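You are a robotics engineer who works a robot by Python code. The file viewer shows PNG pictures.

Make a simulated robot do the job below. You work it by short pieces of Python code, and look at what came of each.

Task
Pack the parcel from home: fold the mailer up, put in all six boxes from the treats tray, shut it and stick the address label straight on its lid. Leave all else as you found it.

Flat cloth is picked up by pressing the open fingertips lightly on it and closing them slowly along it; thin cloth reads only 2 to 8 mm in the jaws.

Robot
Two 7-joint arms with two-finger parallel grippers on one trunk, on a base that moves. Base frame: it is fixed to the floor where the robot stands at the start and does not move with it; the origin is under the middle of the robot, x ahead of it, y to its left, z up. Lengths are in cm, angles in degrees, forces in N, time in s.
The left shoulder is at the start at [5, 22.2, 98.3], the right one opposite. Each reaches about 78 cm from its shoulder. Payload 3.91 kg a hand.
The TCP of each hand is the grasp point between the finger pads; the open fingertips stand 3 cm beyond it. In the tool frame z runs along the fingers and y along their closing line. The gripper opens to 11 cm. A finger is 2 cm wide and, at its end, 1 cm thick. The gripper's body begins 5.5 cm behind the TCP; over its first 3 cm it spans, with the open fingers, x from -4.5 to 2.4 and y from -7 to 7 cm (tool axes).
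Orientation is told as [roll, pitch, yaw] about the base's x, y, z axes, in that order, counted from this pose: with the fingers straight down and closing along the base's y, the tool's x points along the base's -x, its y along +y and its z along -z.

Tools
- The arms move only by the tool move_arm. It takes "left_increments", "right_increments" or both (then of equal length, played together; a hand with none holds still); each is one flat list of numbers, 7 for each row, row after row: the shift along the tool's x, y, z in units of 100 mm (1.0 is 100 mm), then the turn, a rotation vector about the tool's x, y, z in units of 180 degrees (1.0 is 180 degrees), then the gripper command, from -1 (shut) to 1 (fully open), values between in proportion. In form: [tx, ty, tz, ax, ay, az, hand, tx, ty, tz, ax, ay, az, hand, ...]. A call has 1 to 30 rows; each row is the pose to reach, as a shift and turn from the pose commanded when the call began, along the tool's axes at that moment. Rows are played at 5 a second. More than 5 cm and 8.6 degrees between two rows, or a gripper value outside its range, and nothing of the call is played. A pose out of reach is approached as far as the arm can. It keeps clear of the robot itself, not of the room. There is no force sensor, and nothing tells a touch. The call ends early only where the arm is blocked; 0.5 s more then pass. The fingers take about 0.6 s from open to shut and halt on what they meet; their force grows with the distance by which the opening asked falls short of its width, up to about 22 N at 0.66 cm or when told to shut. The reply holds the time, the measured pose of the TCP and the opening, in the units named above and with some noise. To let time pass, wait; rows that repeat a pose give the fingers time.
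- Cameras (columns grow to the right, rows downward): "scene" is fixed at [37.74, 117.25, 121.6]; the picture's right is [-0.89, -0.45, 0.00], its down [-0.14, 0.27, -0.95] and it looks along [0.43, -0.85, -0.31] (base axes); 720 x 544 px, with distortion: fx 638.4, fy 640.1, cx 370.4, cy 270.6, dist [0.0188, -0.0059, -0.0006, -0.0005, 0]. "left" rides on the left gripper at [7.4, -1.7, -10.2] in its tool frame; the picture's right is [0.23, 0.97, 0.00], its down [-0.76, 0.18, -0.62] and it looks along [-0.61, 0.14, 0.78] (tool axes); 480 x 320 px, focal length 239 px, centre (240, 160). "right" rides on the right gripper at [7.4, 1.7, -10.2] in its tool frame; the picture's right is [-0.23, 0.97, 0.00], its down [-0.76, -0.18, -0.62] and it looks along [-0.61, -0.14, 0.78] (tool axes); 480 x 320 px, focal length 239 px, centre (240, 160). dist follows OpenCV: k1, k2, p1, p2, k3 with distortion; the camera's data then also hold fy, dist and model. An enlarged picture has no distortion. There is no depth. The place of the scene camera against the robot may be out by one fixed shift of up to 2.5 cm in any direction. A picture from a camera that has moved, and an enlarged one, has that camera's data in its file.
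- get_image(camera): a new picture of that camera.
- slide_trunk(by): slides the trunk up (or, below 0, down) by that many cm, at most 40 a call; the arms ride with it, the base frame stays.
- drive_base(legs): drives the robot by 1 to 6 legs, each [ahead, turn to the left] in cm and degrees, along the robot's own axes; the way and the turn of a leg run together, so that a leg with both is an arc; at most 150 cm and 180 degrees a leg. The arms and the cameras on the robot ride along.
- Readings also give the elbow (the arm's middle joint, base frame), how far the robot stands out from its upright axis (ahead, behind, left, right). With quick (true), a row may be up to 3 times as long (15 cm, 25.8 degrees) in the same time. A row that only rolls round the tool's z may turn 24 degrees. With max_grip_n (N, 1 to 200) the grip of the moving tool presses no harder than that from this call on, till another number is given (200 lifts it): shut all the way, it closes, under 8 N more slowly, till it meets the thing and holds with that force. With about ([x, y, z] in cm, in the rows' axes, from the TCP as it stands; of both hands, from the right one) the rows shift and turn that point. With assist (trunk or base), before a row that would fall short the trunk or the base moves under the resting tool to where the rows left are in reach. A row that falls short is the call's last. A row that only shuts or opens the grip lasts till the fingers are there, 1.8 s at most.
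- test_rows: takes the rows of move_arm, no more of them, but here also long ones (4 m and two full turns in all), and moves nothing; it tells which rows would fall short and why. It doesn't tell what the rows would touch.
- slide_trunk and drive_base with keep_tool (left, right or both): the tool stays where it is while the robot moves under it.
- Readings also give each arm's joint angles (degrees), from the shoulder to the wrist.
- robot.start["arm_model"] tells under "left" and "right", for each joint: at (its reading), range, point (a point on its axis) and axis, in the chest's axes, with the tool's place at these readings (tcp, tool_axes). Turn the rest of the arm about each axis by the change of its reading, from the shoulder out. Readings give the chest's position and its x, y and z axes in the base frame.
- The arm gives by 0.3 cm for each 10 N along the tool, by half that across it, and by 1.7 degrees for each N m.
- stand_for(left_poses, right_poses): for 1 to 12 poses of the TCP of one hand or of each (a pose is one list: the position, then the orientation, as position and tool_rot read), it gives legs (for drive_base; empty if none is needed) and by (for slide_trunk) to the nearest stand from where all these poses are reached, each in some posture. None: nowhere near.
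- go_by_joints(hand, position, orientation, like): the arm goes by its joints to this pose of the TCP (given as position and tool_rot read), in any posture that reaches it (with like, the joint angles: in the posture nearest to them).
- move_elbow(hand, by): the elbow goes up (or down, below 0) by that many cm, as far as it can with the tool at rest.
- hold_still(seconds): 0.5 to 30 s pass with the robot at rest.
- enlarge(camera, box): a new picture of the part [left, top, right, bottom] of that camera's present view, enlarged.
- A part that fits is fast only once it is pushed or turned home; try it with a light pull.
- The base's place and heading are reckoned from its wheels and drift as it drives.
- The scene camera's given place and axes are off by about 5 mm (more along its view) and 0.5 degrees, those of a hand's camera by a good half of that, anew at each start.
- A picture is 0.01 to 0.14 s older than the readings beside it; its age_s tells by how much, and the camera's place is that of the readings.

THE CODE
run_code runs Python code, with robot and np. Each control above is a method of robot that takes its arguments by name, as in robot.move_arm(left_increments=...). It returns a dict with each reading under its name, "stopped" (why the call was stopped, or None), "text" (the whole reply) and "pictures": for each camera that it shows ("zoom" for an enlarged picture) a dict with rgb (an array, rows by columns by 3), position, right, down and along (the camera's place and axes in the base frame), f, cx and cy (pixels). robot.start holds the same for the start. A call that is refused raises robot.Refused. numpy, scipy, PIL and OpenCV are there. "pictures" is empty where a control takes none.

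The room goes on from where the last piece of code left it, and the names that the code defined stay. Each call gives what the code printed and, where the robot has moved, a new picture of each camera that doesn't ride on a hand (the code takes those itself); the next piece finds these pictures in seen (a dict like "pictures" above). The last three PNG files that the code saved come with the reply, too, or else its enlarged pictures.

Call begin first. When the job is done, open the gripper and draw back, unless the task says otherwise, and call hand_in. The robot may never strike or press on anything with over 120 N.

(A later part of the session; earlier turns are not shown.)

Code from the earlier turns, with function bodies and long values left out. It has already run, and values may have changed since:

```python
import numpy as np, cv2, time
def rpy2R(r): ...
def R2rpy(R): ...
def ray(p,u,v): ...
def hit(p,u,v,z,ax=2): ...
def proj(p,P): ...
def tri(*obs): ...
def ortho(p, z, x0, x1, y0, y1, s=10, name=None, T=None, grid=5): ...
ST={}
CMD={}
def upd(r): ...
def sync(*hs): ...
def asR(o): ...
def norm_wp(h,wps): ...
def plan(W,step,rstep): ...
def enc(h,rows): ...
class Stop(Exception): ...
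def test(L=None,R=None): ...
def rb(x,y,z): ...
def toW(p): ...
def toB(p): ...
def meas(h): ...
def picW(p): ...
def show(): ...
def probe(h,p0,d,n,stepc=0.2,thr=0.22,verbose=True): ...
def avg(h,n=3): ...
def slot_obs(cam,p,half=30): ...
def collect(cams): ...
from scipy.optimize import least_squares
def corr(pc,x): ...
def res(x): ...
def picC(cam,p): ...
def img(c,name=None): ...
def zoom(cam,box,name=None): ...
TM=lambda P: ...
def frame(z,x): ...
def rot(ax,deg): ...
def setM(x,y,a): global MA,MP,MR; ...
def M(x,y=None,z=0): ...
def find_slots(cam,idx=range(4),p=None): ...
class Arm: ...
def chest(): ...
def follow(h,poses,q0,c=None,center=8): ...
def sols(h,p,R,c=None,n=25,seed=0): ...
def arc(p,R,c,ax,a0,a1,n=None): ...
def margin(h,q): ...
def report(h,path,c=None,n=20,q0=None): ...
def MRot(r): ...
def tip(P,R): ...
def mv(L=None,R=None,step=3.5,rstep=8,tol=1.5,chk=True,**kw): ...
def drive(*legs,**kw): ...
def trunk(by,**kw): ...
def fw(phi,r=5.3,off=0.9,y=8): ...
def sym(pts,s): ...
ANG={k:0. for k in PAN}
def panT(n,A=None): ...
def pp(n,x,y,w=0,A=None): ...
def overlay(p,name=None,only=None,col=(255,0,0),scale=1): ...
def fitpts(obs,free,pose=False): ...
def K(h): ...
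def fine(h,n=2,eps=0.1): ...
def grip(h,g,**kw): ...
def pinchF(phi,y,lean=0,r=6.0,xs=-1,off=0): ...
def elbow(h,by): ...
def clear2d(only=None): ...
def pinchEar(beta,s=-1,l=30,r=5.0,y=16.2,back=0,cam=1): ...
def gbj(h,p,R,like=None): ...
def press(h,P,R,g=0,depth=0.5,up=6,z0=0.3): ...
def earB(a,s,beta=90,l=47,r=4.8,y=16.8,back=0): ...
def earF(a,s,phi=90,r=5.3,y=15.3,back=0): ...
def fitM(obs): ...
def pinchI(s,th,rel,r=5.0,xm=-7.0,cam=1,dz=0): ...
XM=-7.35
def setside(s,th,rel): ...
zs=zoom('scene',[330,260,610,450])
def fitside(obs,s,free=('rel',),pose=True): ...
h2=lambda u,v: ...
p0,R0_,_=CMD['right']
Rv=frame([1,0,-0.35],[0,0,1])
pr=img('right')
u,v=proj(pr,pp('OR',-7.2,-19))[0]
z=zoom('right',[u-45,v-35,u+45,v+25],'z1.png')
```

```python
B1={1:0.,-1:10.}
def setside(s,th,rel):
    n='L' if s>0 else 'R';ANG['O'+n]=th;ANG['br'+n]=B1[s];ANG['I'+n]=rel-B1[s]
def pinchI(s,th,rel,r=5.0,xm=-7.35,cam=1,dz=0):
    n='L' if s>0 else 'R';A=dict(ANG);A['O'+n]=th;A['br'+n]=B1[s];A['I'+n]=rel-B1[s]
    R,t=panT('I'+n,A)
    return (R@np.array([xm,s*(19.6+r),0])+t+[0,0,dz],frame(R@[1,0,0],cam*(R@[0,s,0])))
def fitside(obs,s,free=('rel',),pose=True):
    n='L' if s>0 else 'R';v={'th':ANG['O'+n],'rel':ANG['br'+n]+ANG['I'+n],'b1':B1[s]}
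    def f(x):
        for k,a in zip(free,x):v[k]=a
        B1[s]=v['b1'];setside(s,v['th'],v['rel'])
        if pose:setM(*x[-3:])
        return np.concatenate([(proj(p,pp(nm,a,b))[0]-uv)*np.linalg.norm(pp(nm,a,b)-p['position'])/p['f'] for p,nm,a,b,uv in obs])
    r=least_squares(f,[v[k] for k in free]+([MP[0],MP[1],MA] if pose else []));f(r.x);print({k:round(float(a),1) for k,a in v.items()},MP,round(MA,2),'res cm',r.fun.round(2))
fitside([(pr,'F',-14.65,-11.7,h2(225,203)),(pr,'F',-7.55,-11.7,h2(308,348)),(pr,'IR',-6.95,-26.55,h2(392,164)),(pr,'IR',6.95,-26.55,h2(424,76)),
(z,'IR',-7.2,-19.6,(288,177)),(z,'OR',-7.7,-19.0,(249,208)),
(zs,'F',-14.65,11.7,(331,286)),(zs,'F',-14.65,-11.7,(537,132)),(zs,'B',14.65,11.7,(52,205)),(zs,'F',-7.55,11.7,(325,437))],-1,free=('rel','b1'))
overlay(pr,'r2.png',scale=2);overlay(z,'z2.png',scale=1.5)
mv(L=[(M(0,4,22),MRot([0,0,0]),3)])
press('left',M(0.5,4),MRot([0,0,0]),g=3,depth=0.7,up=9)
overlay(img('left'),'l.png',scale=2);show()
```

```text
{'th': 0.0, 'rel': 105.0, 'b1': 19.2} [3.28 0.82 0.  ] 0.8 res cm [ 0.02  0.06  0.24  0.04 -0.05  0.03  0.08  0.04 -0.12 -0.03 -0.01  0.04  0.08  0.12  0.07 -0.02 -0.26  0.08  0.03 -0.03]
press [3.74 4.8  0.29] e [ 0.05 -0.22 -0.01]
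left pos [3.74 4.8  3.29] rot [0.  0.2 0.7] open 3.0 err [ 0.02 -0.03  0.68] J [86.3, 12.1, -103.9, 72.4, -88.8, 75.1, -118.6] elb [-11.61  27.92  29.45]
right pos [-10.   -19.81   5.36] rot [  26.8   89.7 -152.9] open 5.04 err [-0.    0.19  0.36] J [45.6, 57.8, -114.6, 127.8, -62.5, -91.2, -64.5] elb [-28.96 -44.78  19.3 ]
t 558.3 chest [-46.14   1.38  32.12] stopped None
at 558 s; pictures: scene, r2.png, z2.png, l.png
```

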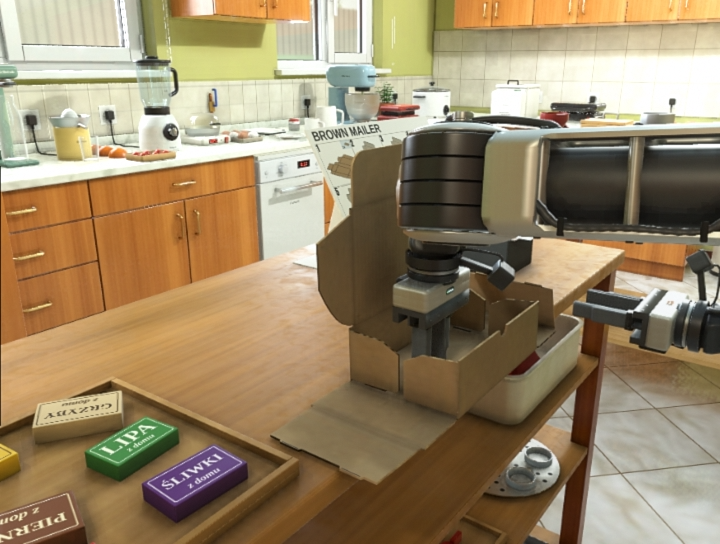

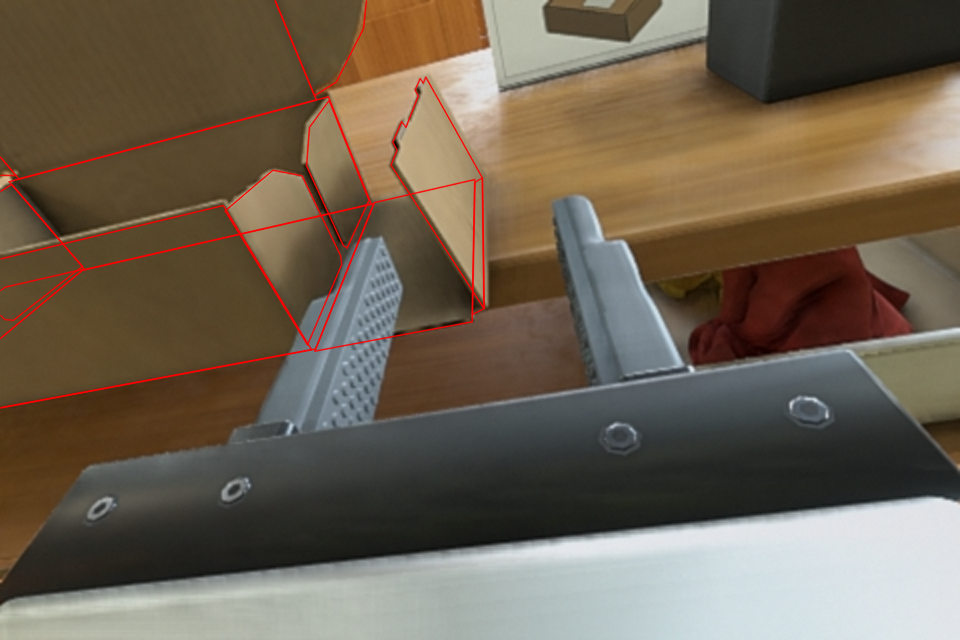

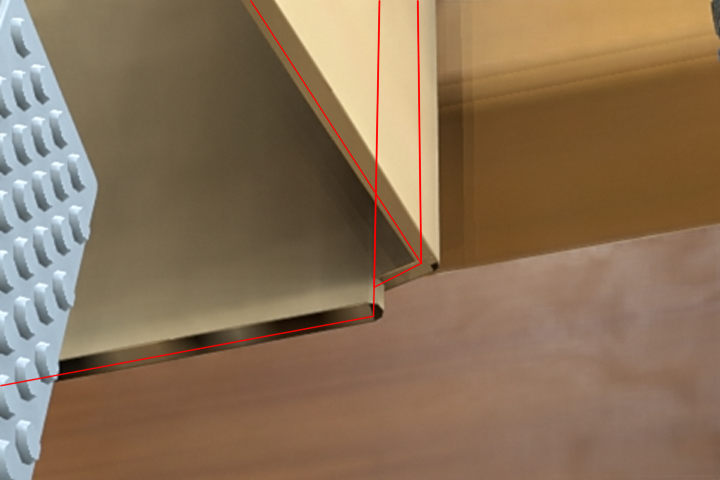

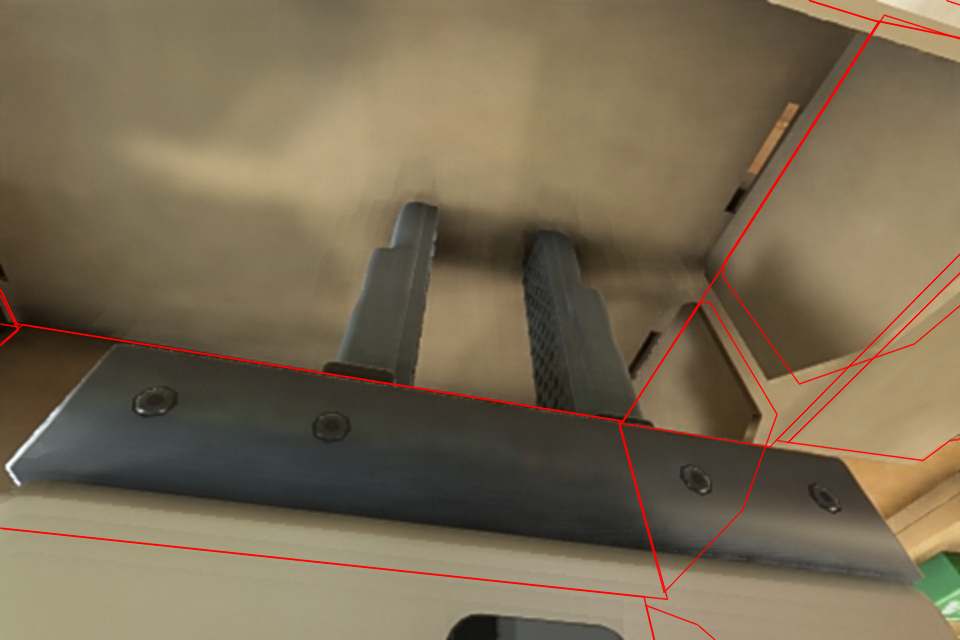

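```python
mv(R=[pinchI(-1,0,105,xm=-13.5)+(2.5,),pinchI(-1,0,105)],step=2.5);print(fine('right',1));print(grip('right',0))
path=[(t,105-24*max(0,(t-30))/52) for t in list(range(5,81,5))+[82]]
mv(R=[pinchI(-1,t,r,dz=0.05) for t,r in path[:9]]);setside(-1,*path[8]);show()
overlay(img('right'),'r1.png',scale=2)
mv(R=[pinchI(-1,t,r,dz=0.05) for t,r in path[9:]]);setside(-1,*path[-1]);show()
overlay(img('right'),'r2.png',scale=2);overlay(zoom('scene',[380,230,640,420]),'z1.png')
```

```text
[-0.04 -0.02 -0.01]
0.24
left pos [3.75 4.82 3.29] rot [0.  0.  1.2] open 2.99 err [ 0.02 -0.01  0.68] J [86.5, 12.3, -103.9, 72.9, -89.0, 75.0, -118.0] elb [-11.61  27.9   29.7 ]
right pos [ -4.   -12.67   8.86] rot [ 89.9  37.  -89.6] open 0.25 err [-0.11 -0.24  0.05] J [59.0, 42.6, -113.2, 125.3, -44.8, -95.0, -124.3] elb [-21.5  -39.92  19.68]
t 563.2 chest [-46.08   1.32  32.09] stopped None
left pos [3.74 4.82 3.29] rot [0.  0.  1.2] open 3.0 err [ 0.01 -0.01  0.68] J [86.5, 12.3, -103.9, 72.9, -88.9, 75.0, -118.0] elb [-11.61  27.9   29.7 ]
right pos [-3.97 -7.23  9.25] rot [ 90.   16.9 -89.6] open 0.25 err [-0.01 -0.05 -0.1 ] J [61.6, 30.3, -114.4, 121.9, -39.4, -102.7, -146.7] elb [-17.87 -34.13  18.71]
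t 565.3 chest [-46.1    1.33  32.07] stopped None
at 565 s; pictures: scene, r1.png, r2.png, z1.png
```

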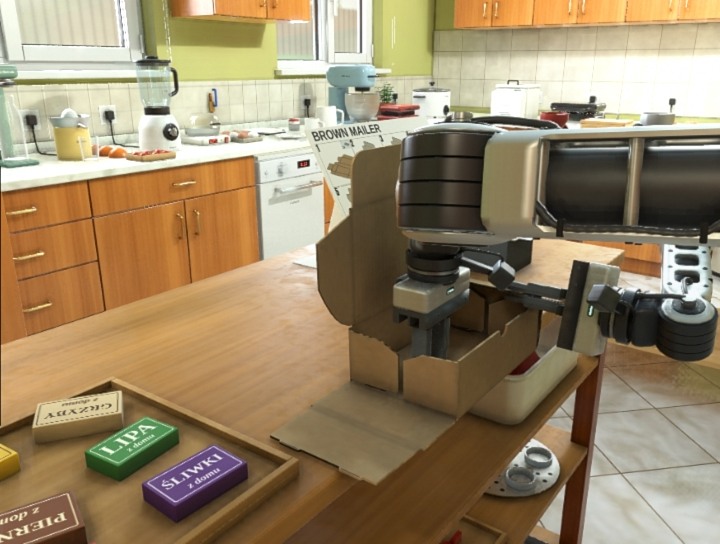

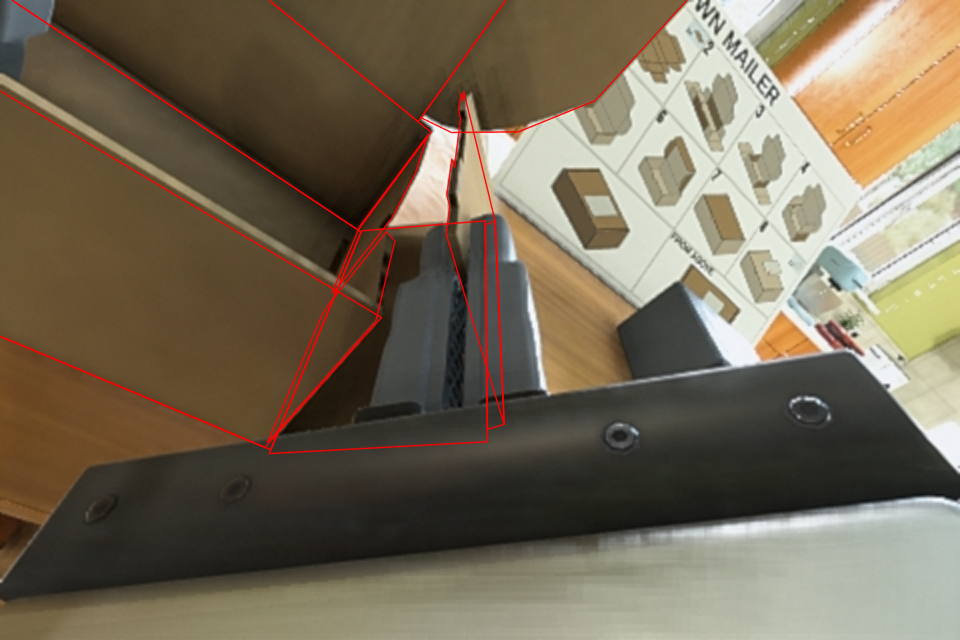

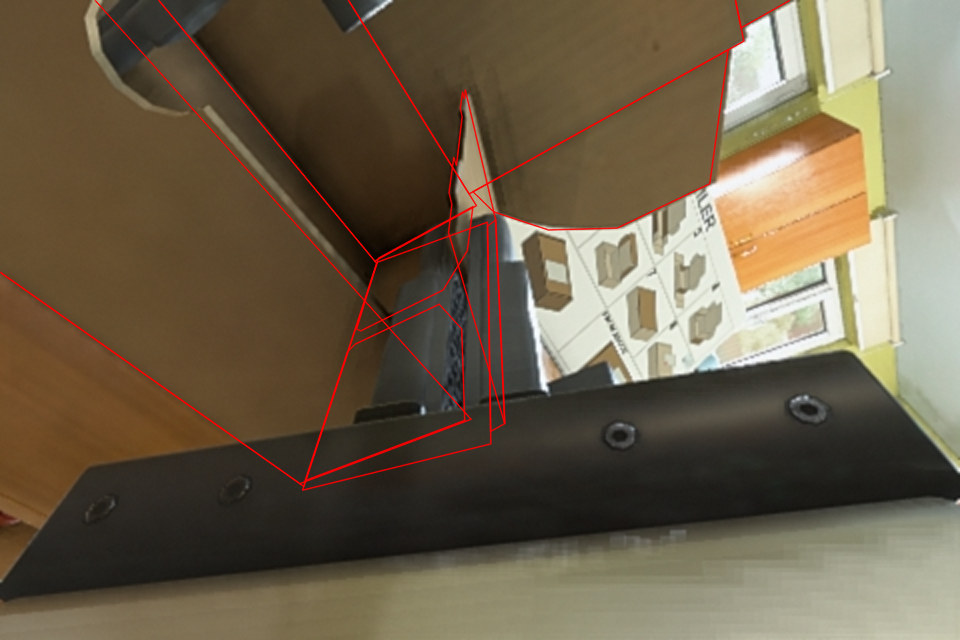

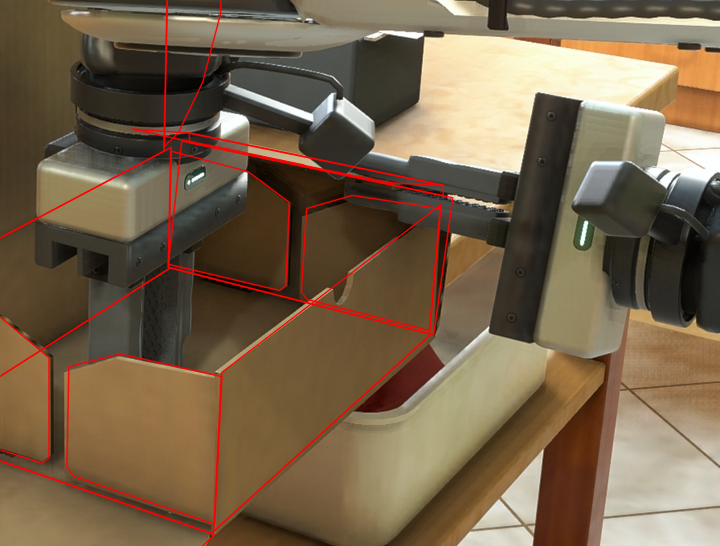

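```python
upd(robot.hold_still(seconds=14))
mv(R=[pinchI(-1,t,r,dz=0.05) for t,r in [(77,84),(72,87),(66,91),(60,95),(55,98)]])
mv(R=[(None,None,g) for g in (0.8,1.4,1.8,1.8)])
mv(R=[pinchI(-1,55,98,xm=-13.5)],step=2.5)
mv(R=[([-10,-16,9],frame([1,0,0],[0,0,1]),7)])
setside(-1,55,98)
pr=img('right');overlay(pr,'r2.png',scale=2);overlay(zoom('scene',[380,230,640,420]),'z1.png')
```

```text
at 585 s; pictures: scene, r2.png, z1.png
```

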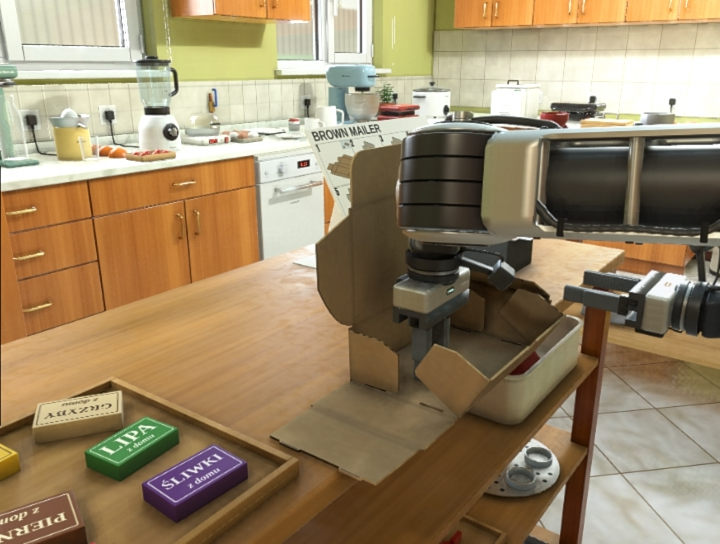

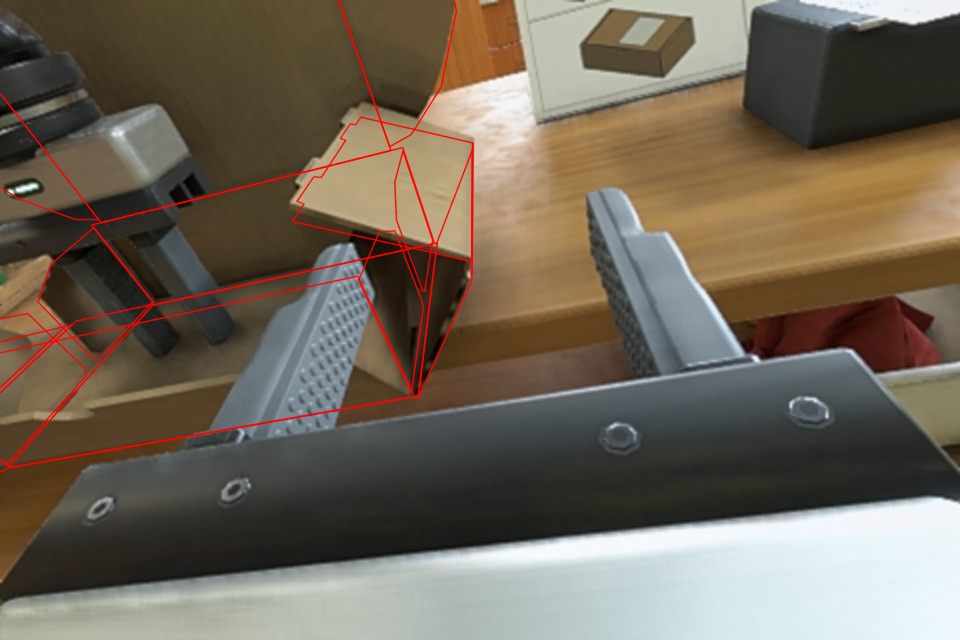

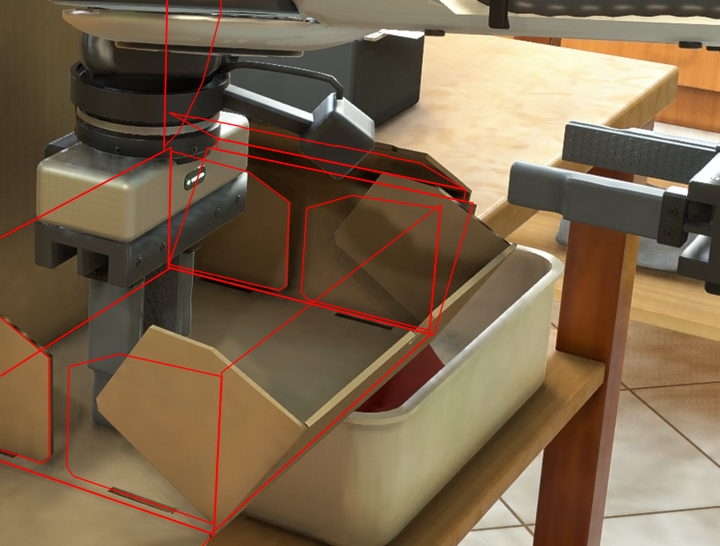

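```python
Rh=frame([1,0,0],[0,0,1])
mv(R=[([-15,-16,9],Rh,0),(tip(M(-15.5,-6,8),Rh),),(tip(M(-15.5,-6,3.6),Rh),)])
ANG['F']=47;overlay(img('right'),'r1.png',scale=2)
mv(R=[(tip(M(-8.3,-6,3.6),Rh),)],step=1.2);print(fine('right',1))
mv(R=[(tip(M(-7.62,-6,3.6),Rh),)],step=0.4);show()
ANG['F']=91;overlay(img('right'),'r2.png',scale=2);overlay(zoom('scene',[330,260,590,450]),'z1.png')
```

```text
NOT RUN (chunk 0): right hand would fall short: row 2, 3, 4, 5, 6, 7, 8 (row 2: the arm would meet the robot's body; short by 0.9 cm and 0.0 degrees; no clear posture reaches the last pose from here; it does with the base -10.0 cm ahead and 0.0 to the left; it does with the tool turned by [0.0, 0.0, 30.0] degrees about the base axes; with assist the robot looks for a place from which the rows are in reach)
Traceback (most recent call last):
  File "code74", line 2, in <module>
    mv(R=[([-15,-16,9],Rh,0),(tip(M(-15.5,-6,8),Rh),),(tip(M(-15.5,-6,3.6),Rh),)])
    ~~^^^^^^^^^^^^^^^^^^^^^^^^^^^^^^^^^^^^^^^^^^^^^^^^^^^^^^^^^^^^^^^^^^^^^^^^^^^^
  File "code24", line 12, in mv
    print('NOT RUN (chunk %d):'%i,t);raise Stop('test')
                                     ^^^^^^^^^^^^^^^^^^
Stop: test
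at 585 s; pictures: scene
```

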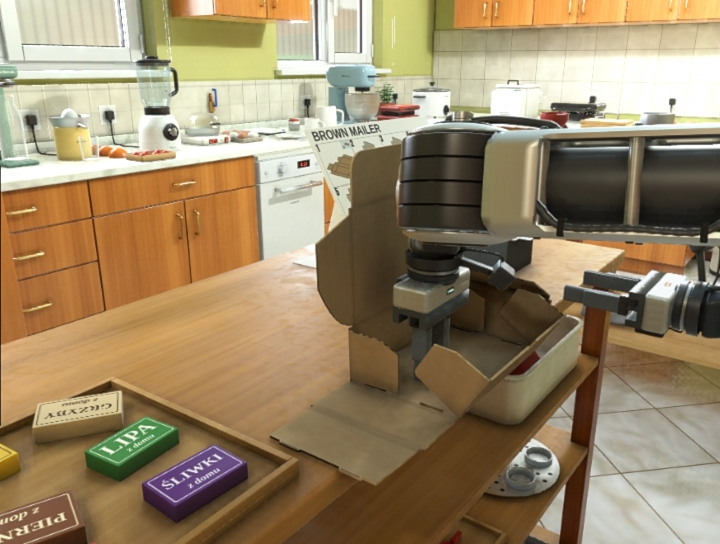

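```python
Rh=rot('z',35)@frame([1,0,0],[0,0,1])
mv(R=[([-12,-18,9],Rh,0),(tip(M(-15,-14,5),Rh),),(tip(M(-15,-7,3.6),Rh),)])
ANG['F']=47;overlay(img('right'),'r1.png',scale=2)
mv(R=[(tip(M(-8.8,-7,3.6),Rh),)],step=1.2);print(fine('right',1))
mv(R=[(tip(M(-8.1,-7,3.6),Rh),)],step=0.4);show()
ANG['F']=91;overlay(img('right'),'r2.png',scale=2);overlay(zoom('scene',[330,260,590,450]),'z1.png')
```

```text
[ 0.09 -0.08  0.03]
left pos [3.74 4.83 3.29] rot [0.  0.  1.4] open 3.0 err [0.02 0.   0.68] J [86.3, 12.2, -104.0, 72.6, -89.0, 74.9, -117.9] elb [-11.51  28.1   29.85]
code75:5: UserWarning: Gimbal lock detected. Setting third angle to zero since it is not possible to uniquely determine all angles.
  mv(R=[(tip(M(-8.1,-7,3.6),Rh),)],step=0.4);show()
right pos [-7.31 -8.04  3.43] rot [144.9  90.    0. ] open 0.0 err [-0.13 -0.03 -0.17] J [48.3, 52.2, -109.1, 116.8, -75.4, -54.6, -54.0] elb [-26.61 -43.12  18.6 ]
t 590.5 chest [-46.01   1.42  32.08] stopped None
at 591 s; pictures: scene, r1.png, r2.png, z1.png
```

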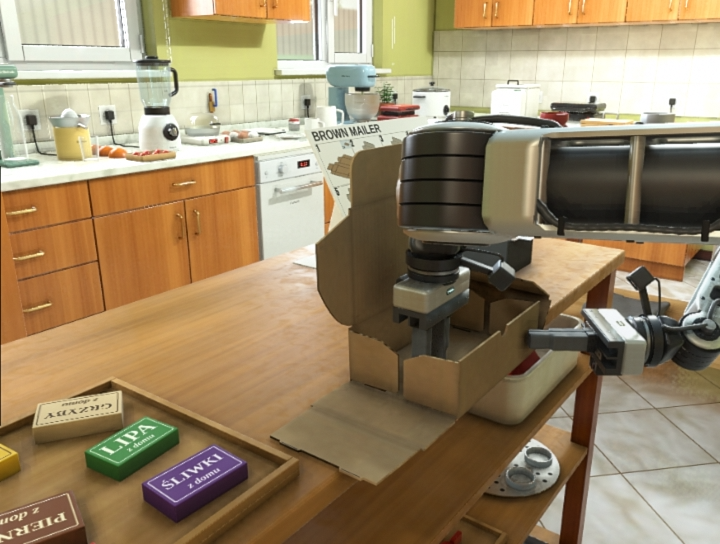

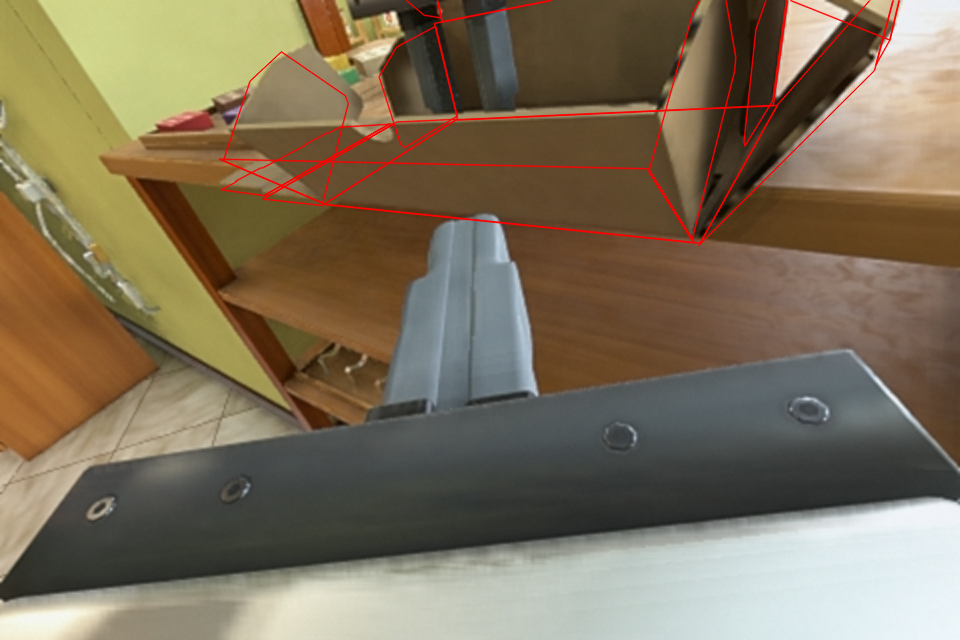

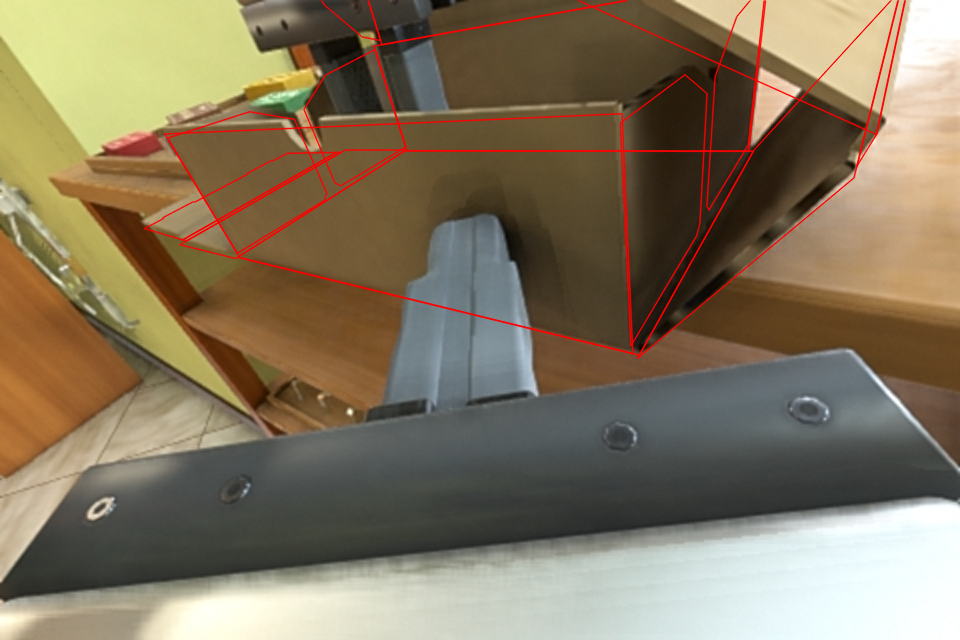

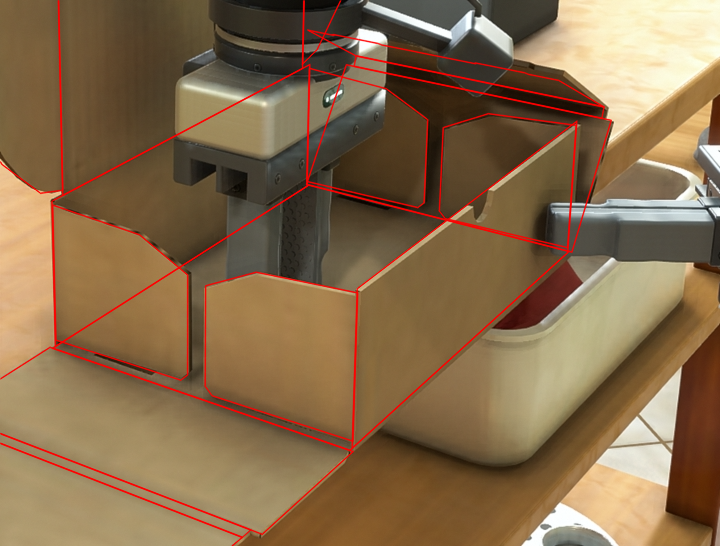

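```python
upd(robot.hold_still(seconds=30))
mv(R=[(tip(M(-13,-8,3.6),Rh),)],step=1.0);upd(robot.hold_still(seconds=3))
ANG['F']=90;pr=img('right');overlay(pr,'r2.png',scale=2);zs=zoom('scene',[330,260,590,450]);overlay(zs,'z1.png')
```

```text
at 625 s; pictures: scene, r2.png, z1.png
```

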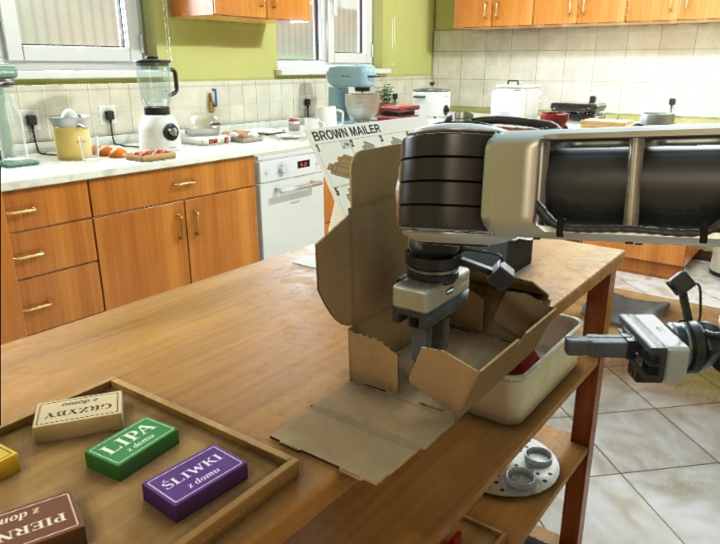

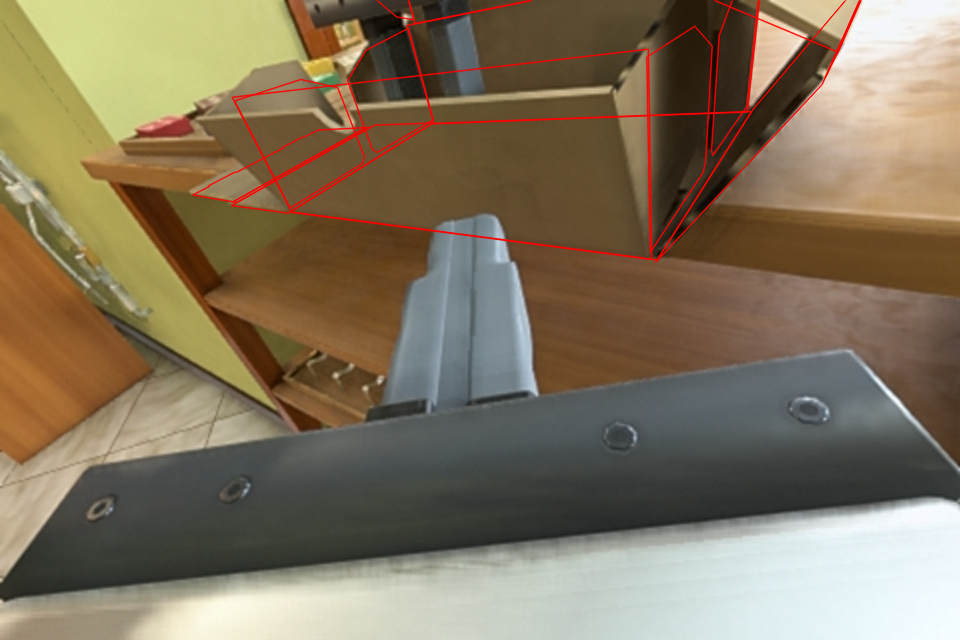

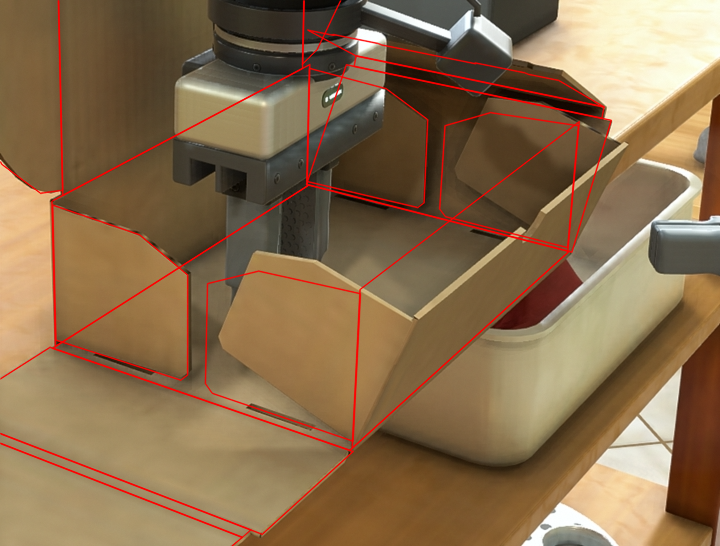

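```python
mv(R=[(tip(M(-8.8,-7,3.6),Rh),)],step=1.2);print(fine('right',1))
mv(R=[(tip(M(-8.0,-7,3.6),Rh),)],step=0.4)
for i in range(4):upd(robot.hold_still(seconds=30))
show()
mv(R=[(tip(M(-13,-8,3.6),Rh),)],step=1.0);upd(robot.hold_still(seconds=2))
ANG['F']=90;pr=img('right');overlay(pr,'r2.png',scale=2);zs=zoom('scene',[330,260,590,450]);overlay(zs,'z1.png')
```

```text
[-0.03 -0.09  0.12]
left pos [3.74 4.74 3.26] rot [ 0.1 -0.1  1.4] open 3.02 err [ 0.02 -0.09  0.65] J [86.5, 12.3, -103.9, 72.8, -89.0, 74.9, -117.8] elb [-11.51  28.1   29.85]
right pos [-7.29 -8.2   3.69] rot [-76.3  89.9 138.7] open 0.0 err [-0.2  -0.19  0.09] J [48.6, 52.9, -108.9, 117.7, -74.9, -54.2, -54.4] elb [-26.84 -43.57  18.58]
t 748.6 chest [-46.21   1.34  32.  ] stopped None
at 752 s; pictures: scene, r2.png, z1.png
```

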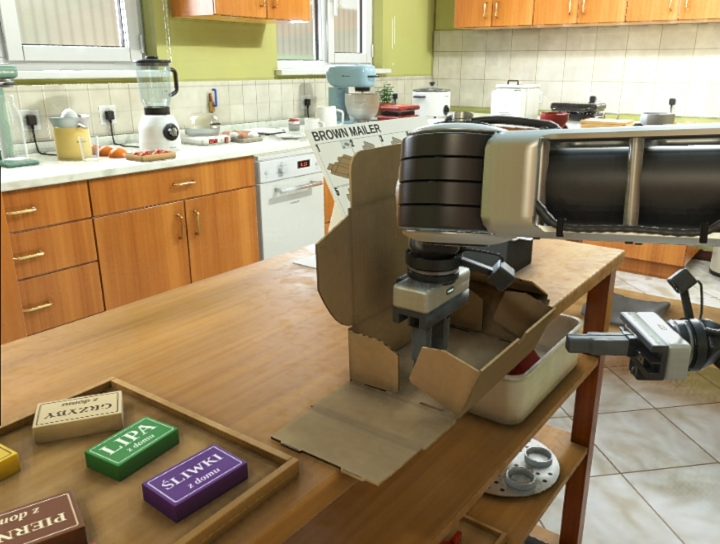

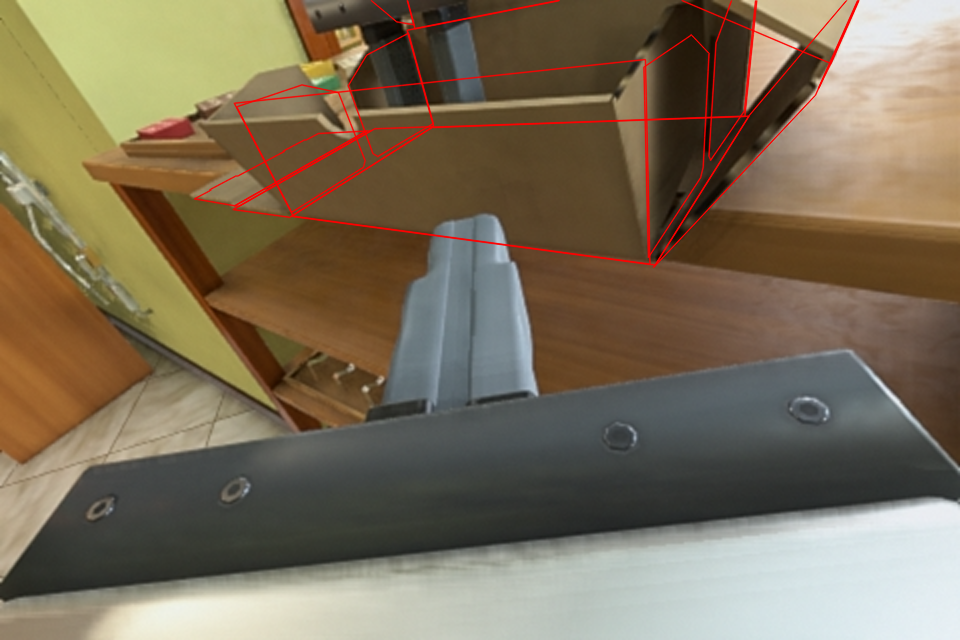

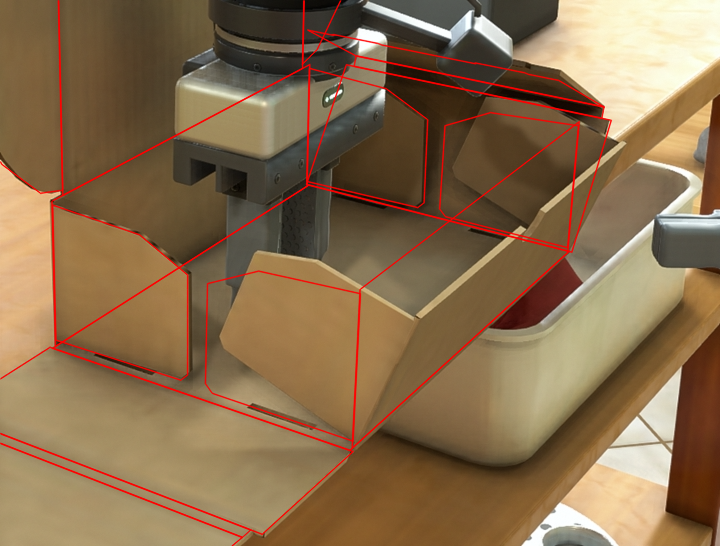

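```python
ANG['F']=68
mv(R=[([-12,-22,8],)])
mv(L=[(M(0.5,4,15),),([-9,12,22],[0,0,0],10)])
mv(L=[(None,[0,0,90]),(None,[0,0,180]),(None,[0,0,270])]);show()
RH=MRot([0,0,270])
mv(L=[(M(-6.4,4,15),RH)])
overlay(img('left'),'l.png',scale=2);overlay(zoom('scene',[250,200,610,490]),'z1.png')
```

```text
NOT RUN (chunk 0): left hand would fall short: row 25, 26, 27, 28, 29, 30 (row 25: joint 7 at its end (1 is at the shoulder); short by 0.0 cm and 99.0 degrees; another posture of the arm reaches the last pose; with assist the robot looks for a place from which the rows are in reach)
Traceback (most recent call last):
  File "code78", line 4, in <module>
    mv(L=[(None,[0,0,90]),(None,[0,0,180]),(None,[0,0,270])]);show()
    ~~^^^^^^^^^^^^^^^^^^^^^^^^^^^^^^^^^^^^^^^^^^^^^^^^^^^^^^^
  File "code24", line 12, in mv
    print('NOT RUN (chunk %d):'%i,t);raise Stop('test')
                                     ^^^^^^^^^^^^^^^^^^
Stop: test
at 756 s; pictures: scene
```

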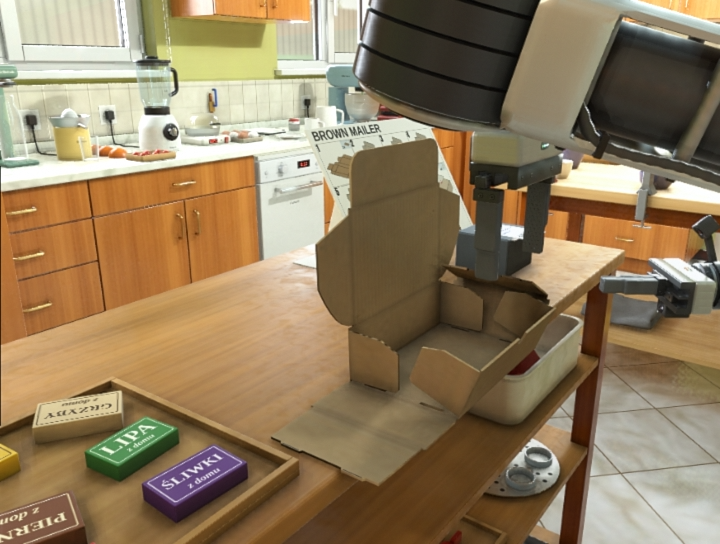

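```python
for a in (90,180,270):mv(L=[(None,[0,0,a])])
show()
RH=MRot([0,0,270])
mv(L=[(M(-6.4,4,15),RH)])
overlay(img('left'),'l.png',scale=2);overlay(zoom('scene',[250,200,610,490]),'z1.png')
```

```text
left pos [-9.23 11.89 22.25] rot [ -0.3   0.1 -89.5] open 9.98 err [-0.23 -0.11  0.25] J [135.0, 28.5, -123.5, 113.8, -55.6, 69.9, 157.5] elb [-21.5   36.43  50.16]
right pos [-12.01 -22.35   8.06] rot [-62.9  89.8 151.9] open 0.0 err [-0.01 -0.35  0.06] J [50.9, 85.4, -112.5, 126.4, -102.3, -49.0, -26.5] elb [-38.17 -50.13  28.8 ]
t 763.8 chest [-46.03   1.34  32.02] stopped None
at 765 s; pictures: scene, l.png, z1.png
```

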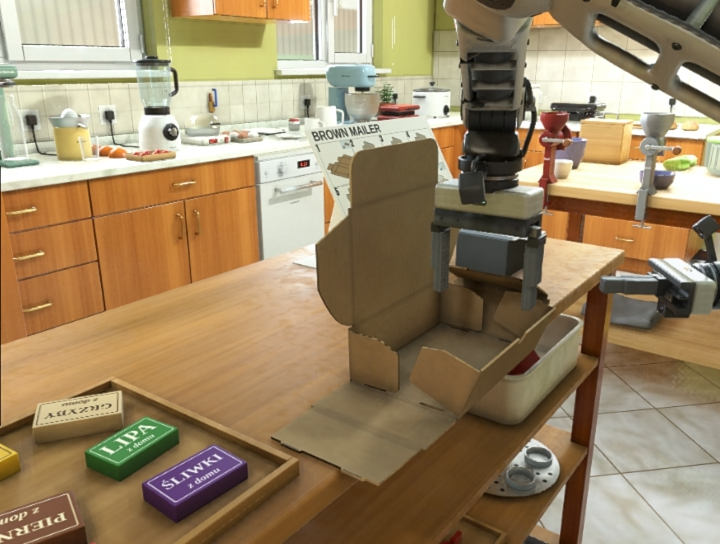

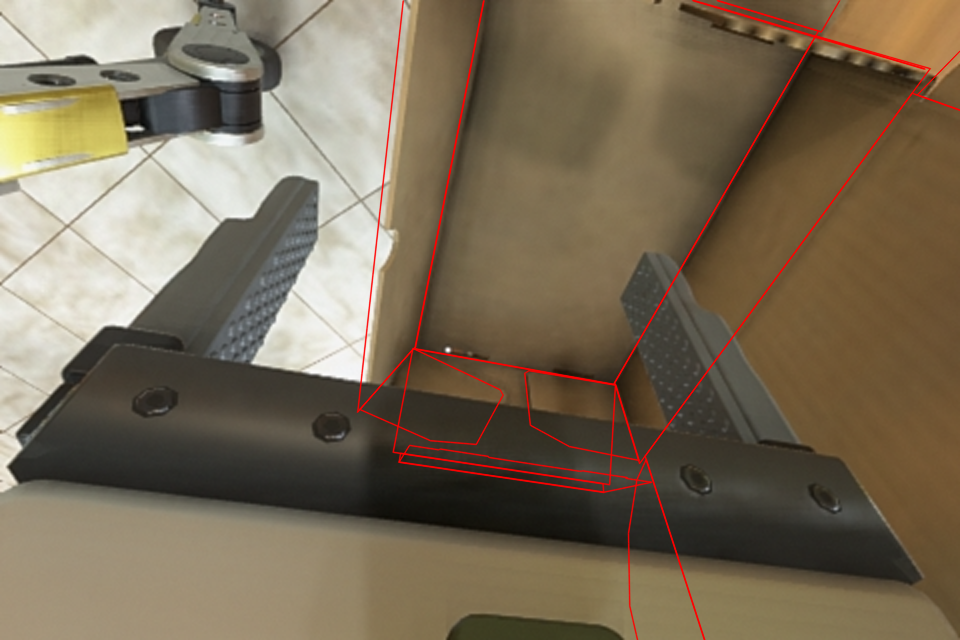

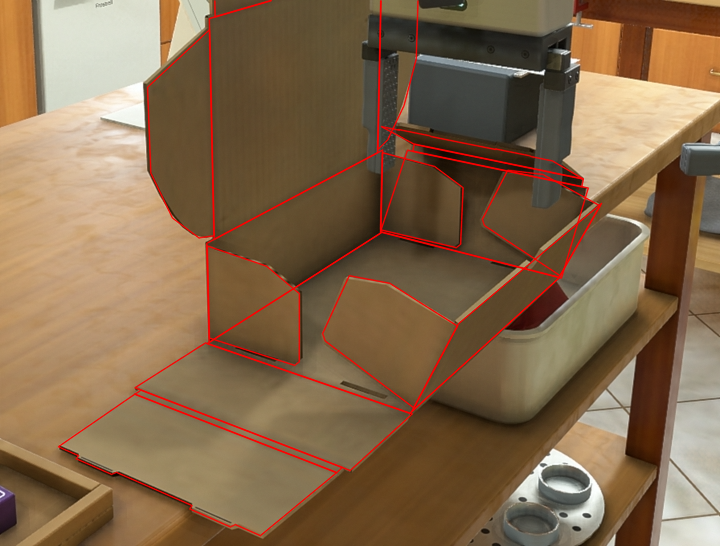

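```python
press('left',M(-6.4,4.5),RH,g=10,depth=0.5,up=3)
p0=CMD['left'][0].copy()
mv(L=[(p0+MR@[(10-g)/2,0,0],None,g) for g in np.arange(9.6,6.5,-0.4)]+[(p0+MR@[(10-6.5)/2,0,0],None,6.5)]*2);show()
ANG['F']=90
overlay(img('left'),'l.png',scale=2);zs=zoom('scene',[330,240,590,440]);overlay(zs,'z1.png')
```

```text
press [-3.33  5.08  0.35] e [-0.39 -0.27  0.1 ]
left pos [-1.69  5.14  3.21] rot [  0.6  -0.1 -89. ] open 6.47 err [-0.25 -0.12  0.51] J [107.2, 6.7, -133.2, 89.1, -67.7, 51.2, 158.8] elb [-12.34  25.59  39.41]
right pos [-12.1  -22.23   8.22] rot [-74.1  89.8 140.8] open 0.0 err [-0.1  -0.23  0.22] J [50.8, 85.2, -112.5, 126.2, -102.3, -49.2, -26.5] elb [-38.08 -50.47  28.66]
t 769.8 chest [-46.01   1.36  32.12] stopped None
at 770 s; pictures: scene, l.png, z1.png
```

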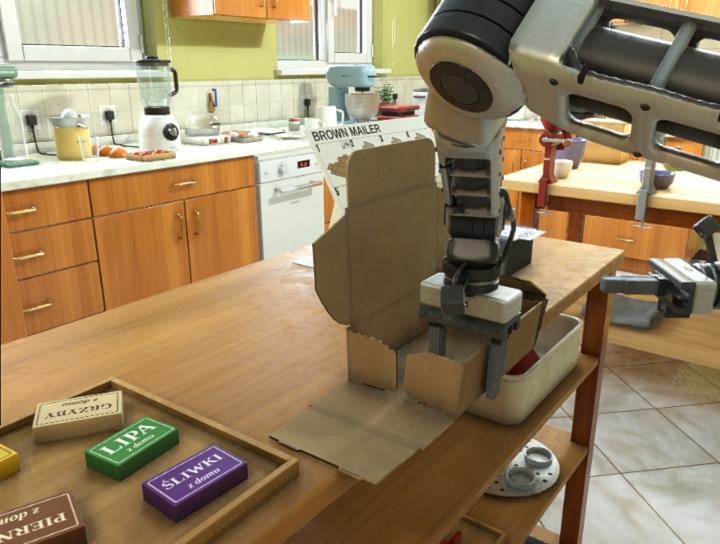

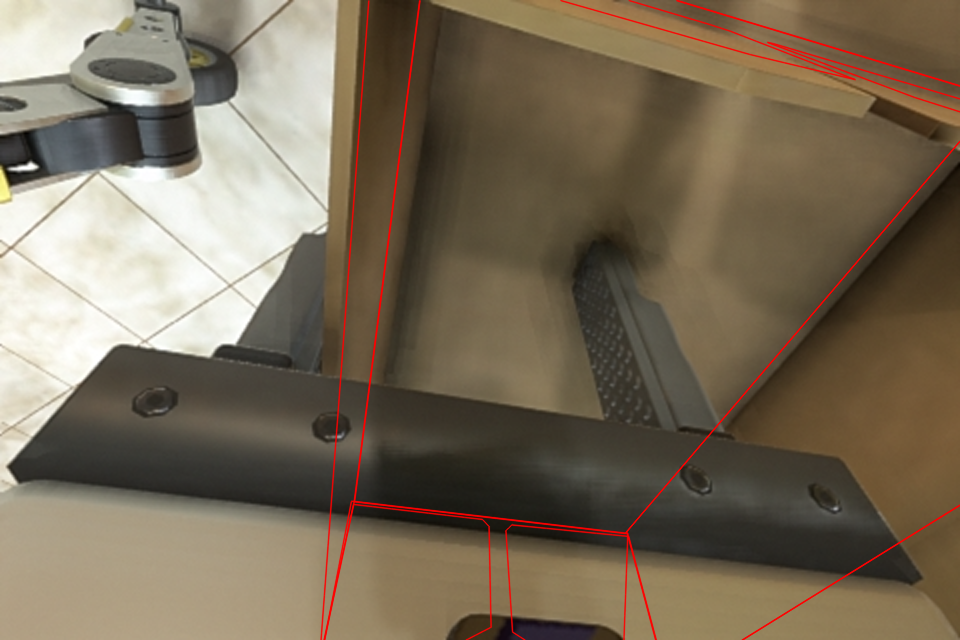

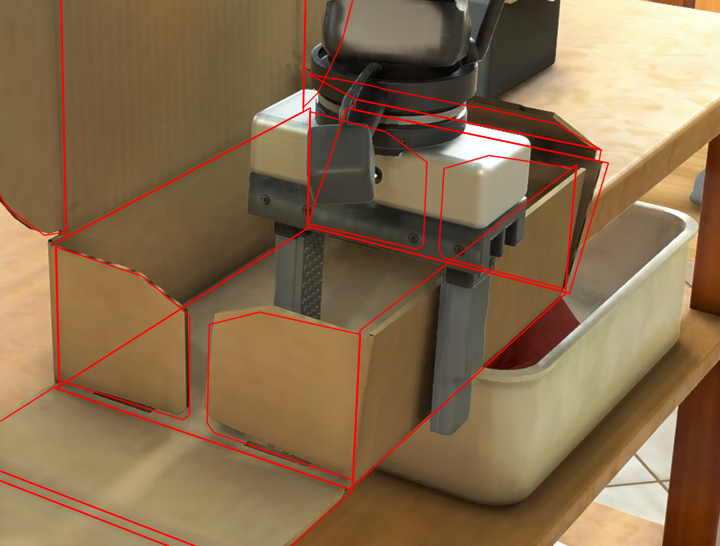

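```python
mv(L=[(p0+MR@[(10-g)/2,0,0],None,g) for g in (6.15,5.8,5.8,5.8)]);print(ST['left_opening'])
mv(R=[([-10,-36,14],None,8)])
gbj('right',[-8,-36,22],[25,0,0],like=[110,55,-110,100,-60,70,-125]);show()
overlay(img('left'),'l.png',scale=2);zs=zoom('scene',[330,240,590,440]);overlay(zs,'z1.png');pr=img('right');overlay(pr,'r.png',scale=2)
```

```text
5.81
right [85.5, 82.7, -71.0, 99.3, -64.4, 96.1, -158.9] None
left pos [-1.35  5.14  3.28] rot [  0.5   0.1 -89. ] open 5.8 err [-0.27 -0.12  0.58] J [107.3, 6.7, -132.9, 88.5, -67.3, 51.9, 158.3] elb [-12.46  25.85  39.49]
right pos [ -7.94 -36.07  22.07] rot [24.8 -0.3  0. ] open 8.0 err [0. 0. 0.] J [85.5, 82.7, -71.0, 99.3, -64.4, 96.1, -158.9] elb [-35.39 -50.26  31.92]
t 776.4 chest [-46.19   1.31  31.77] stopped None
at 776 s; pictures: scene, l.png, z1.png, r.png
```

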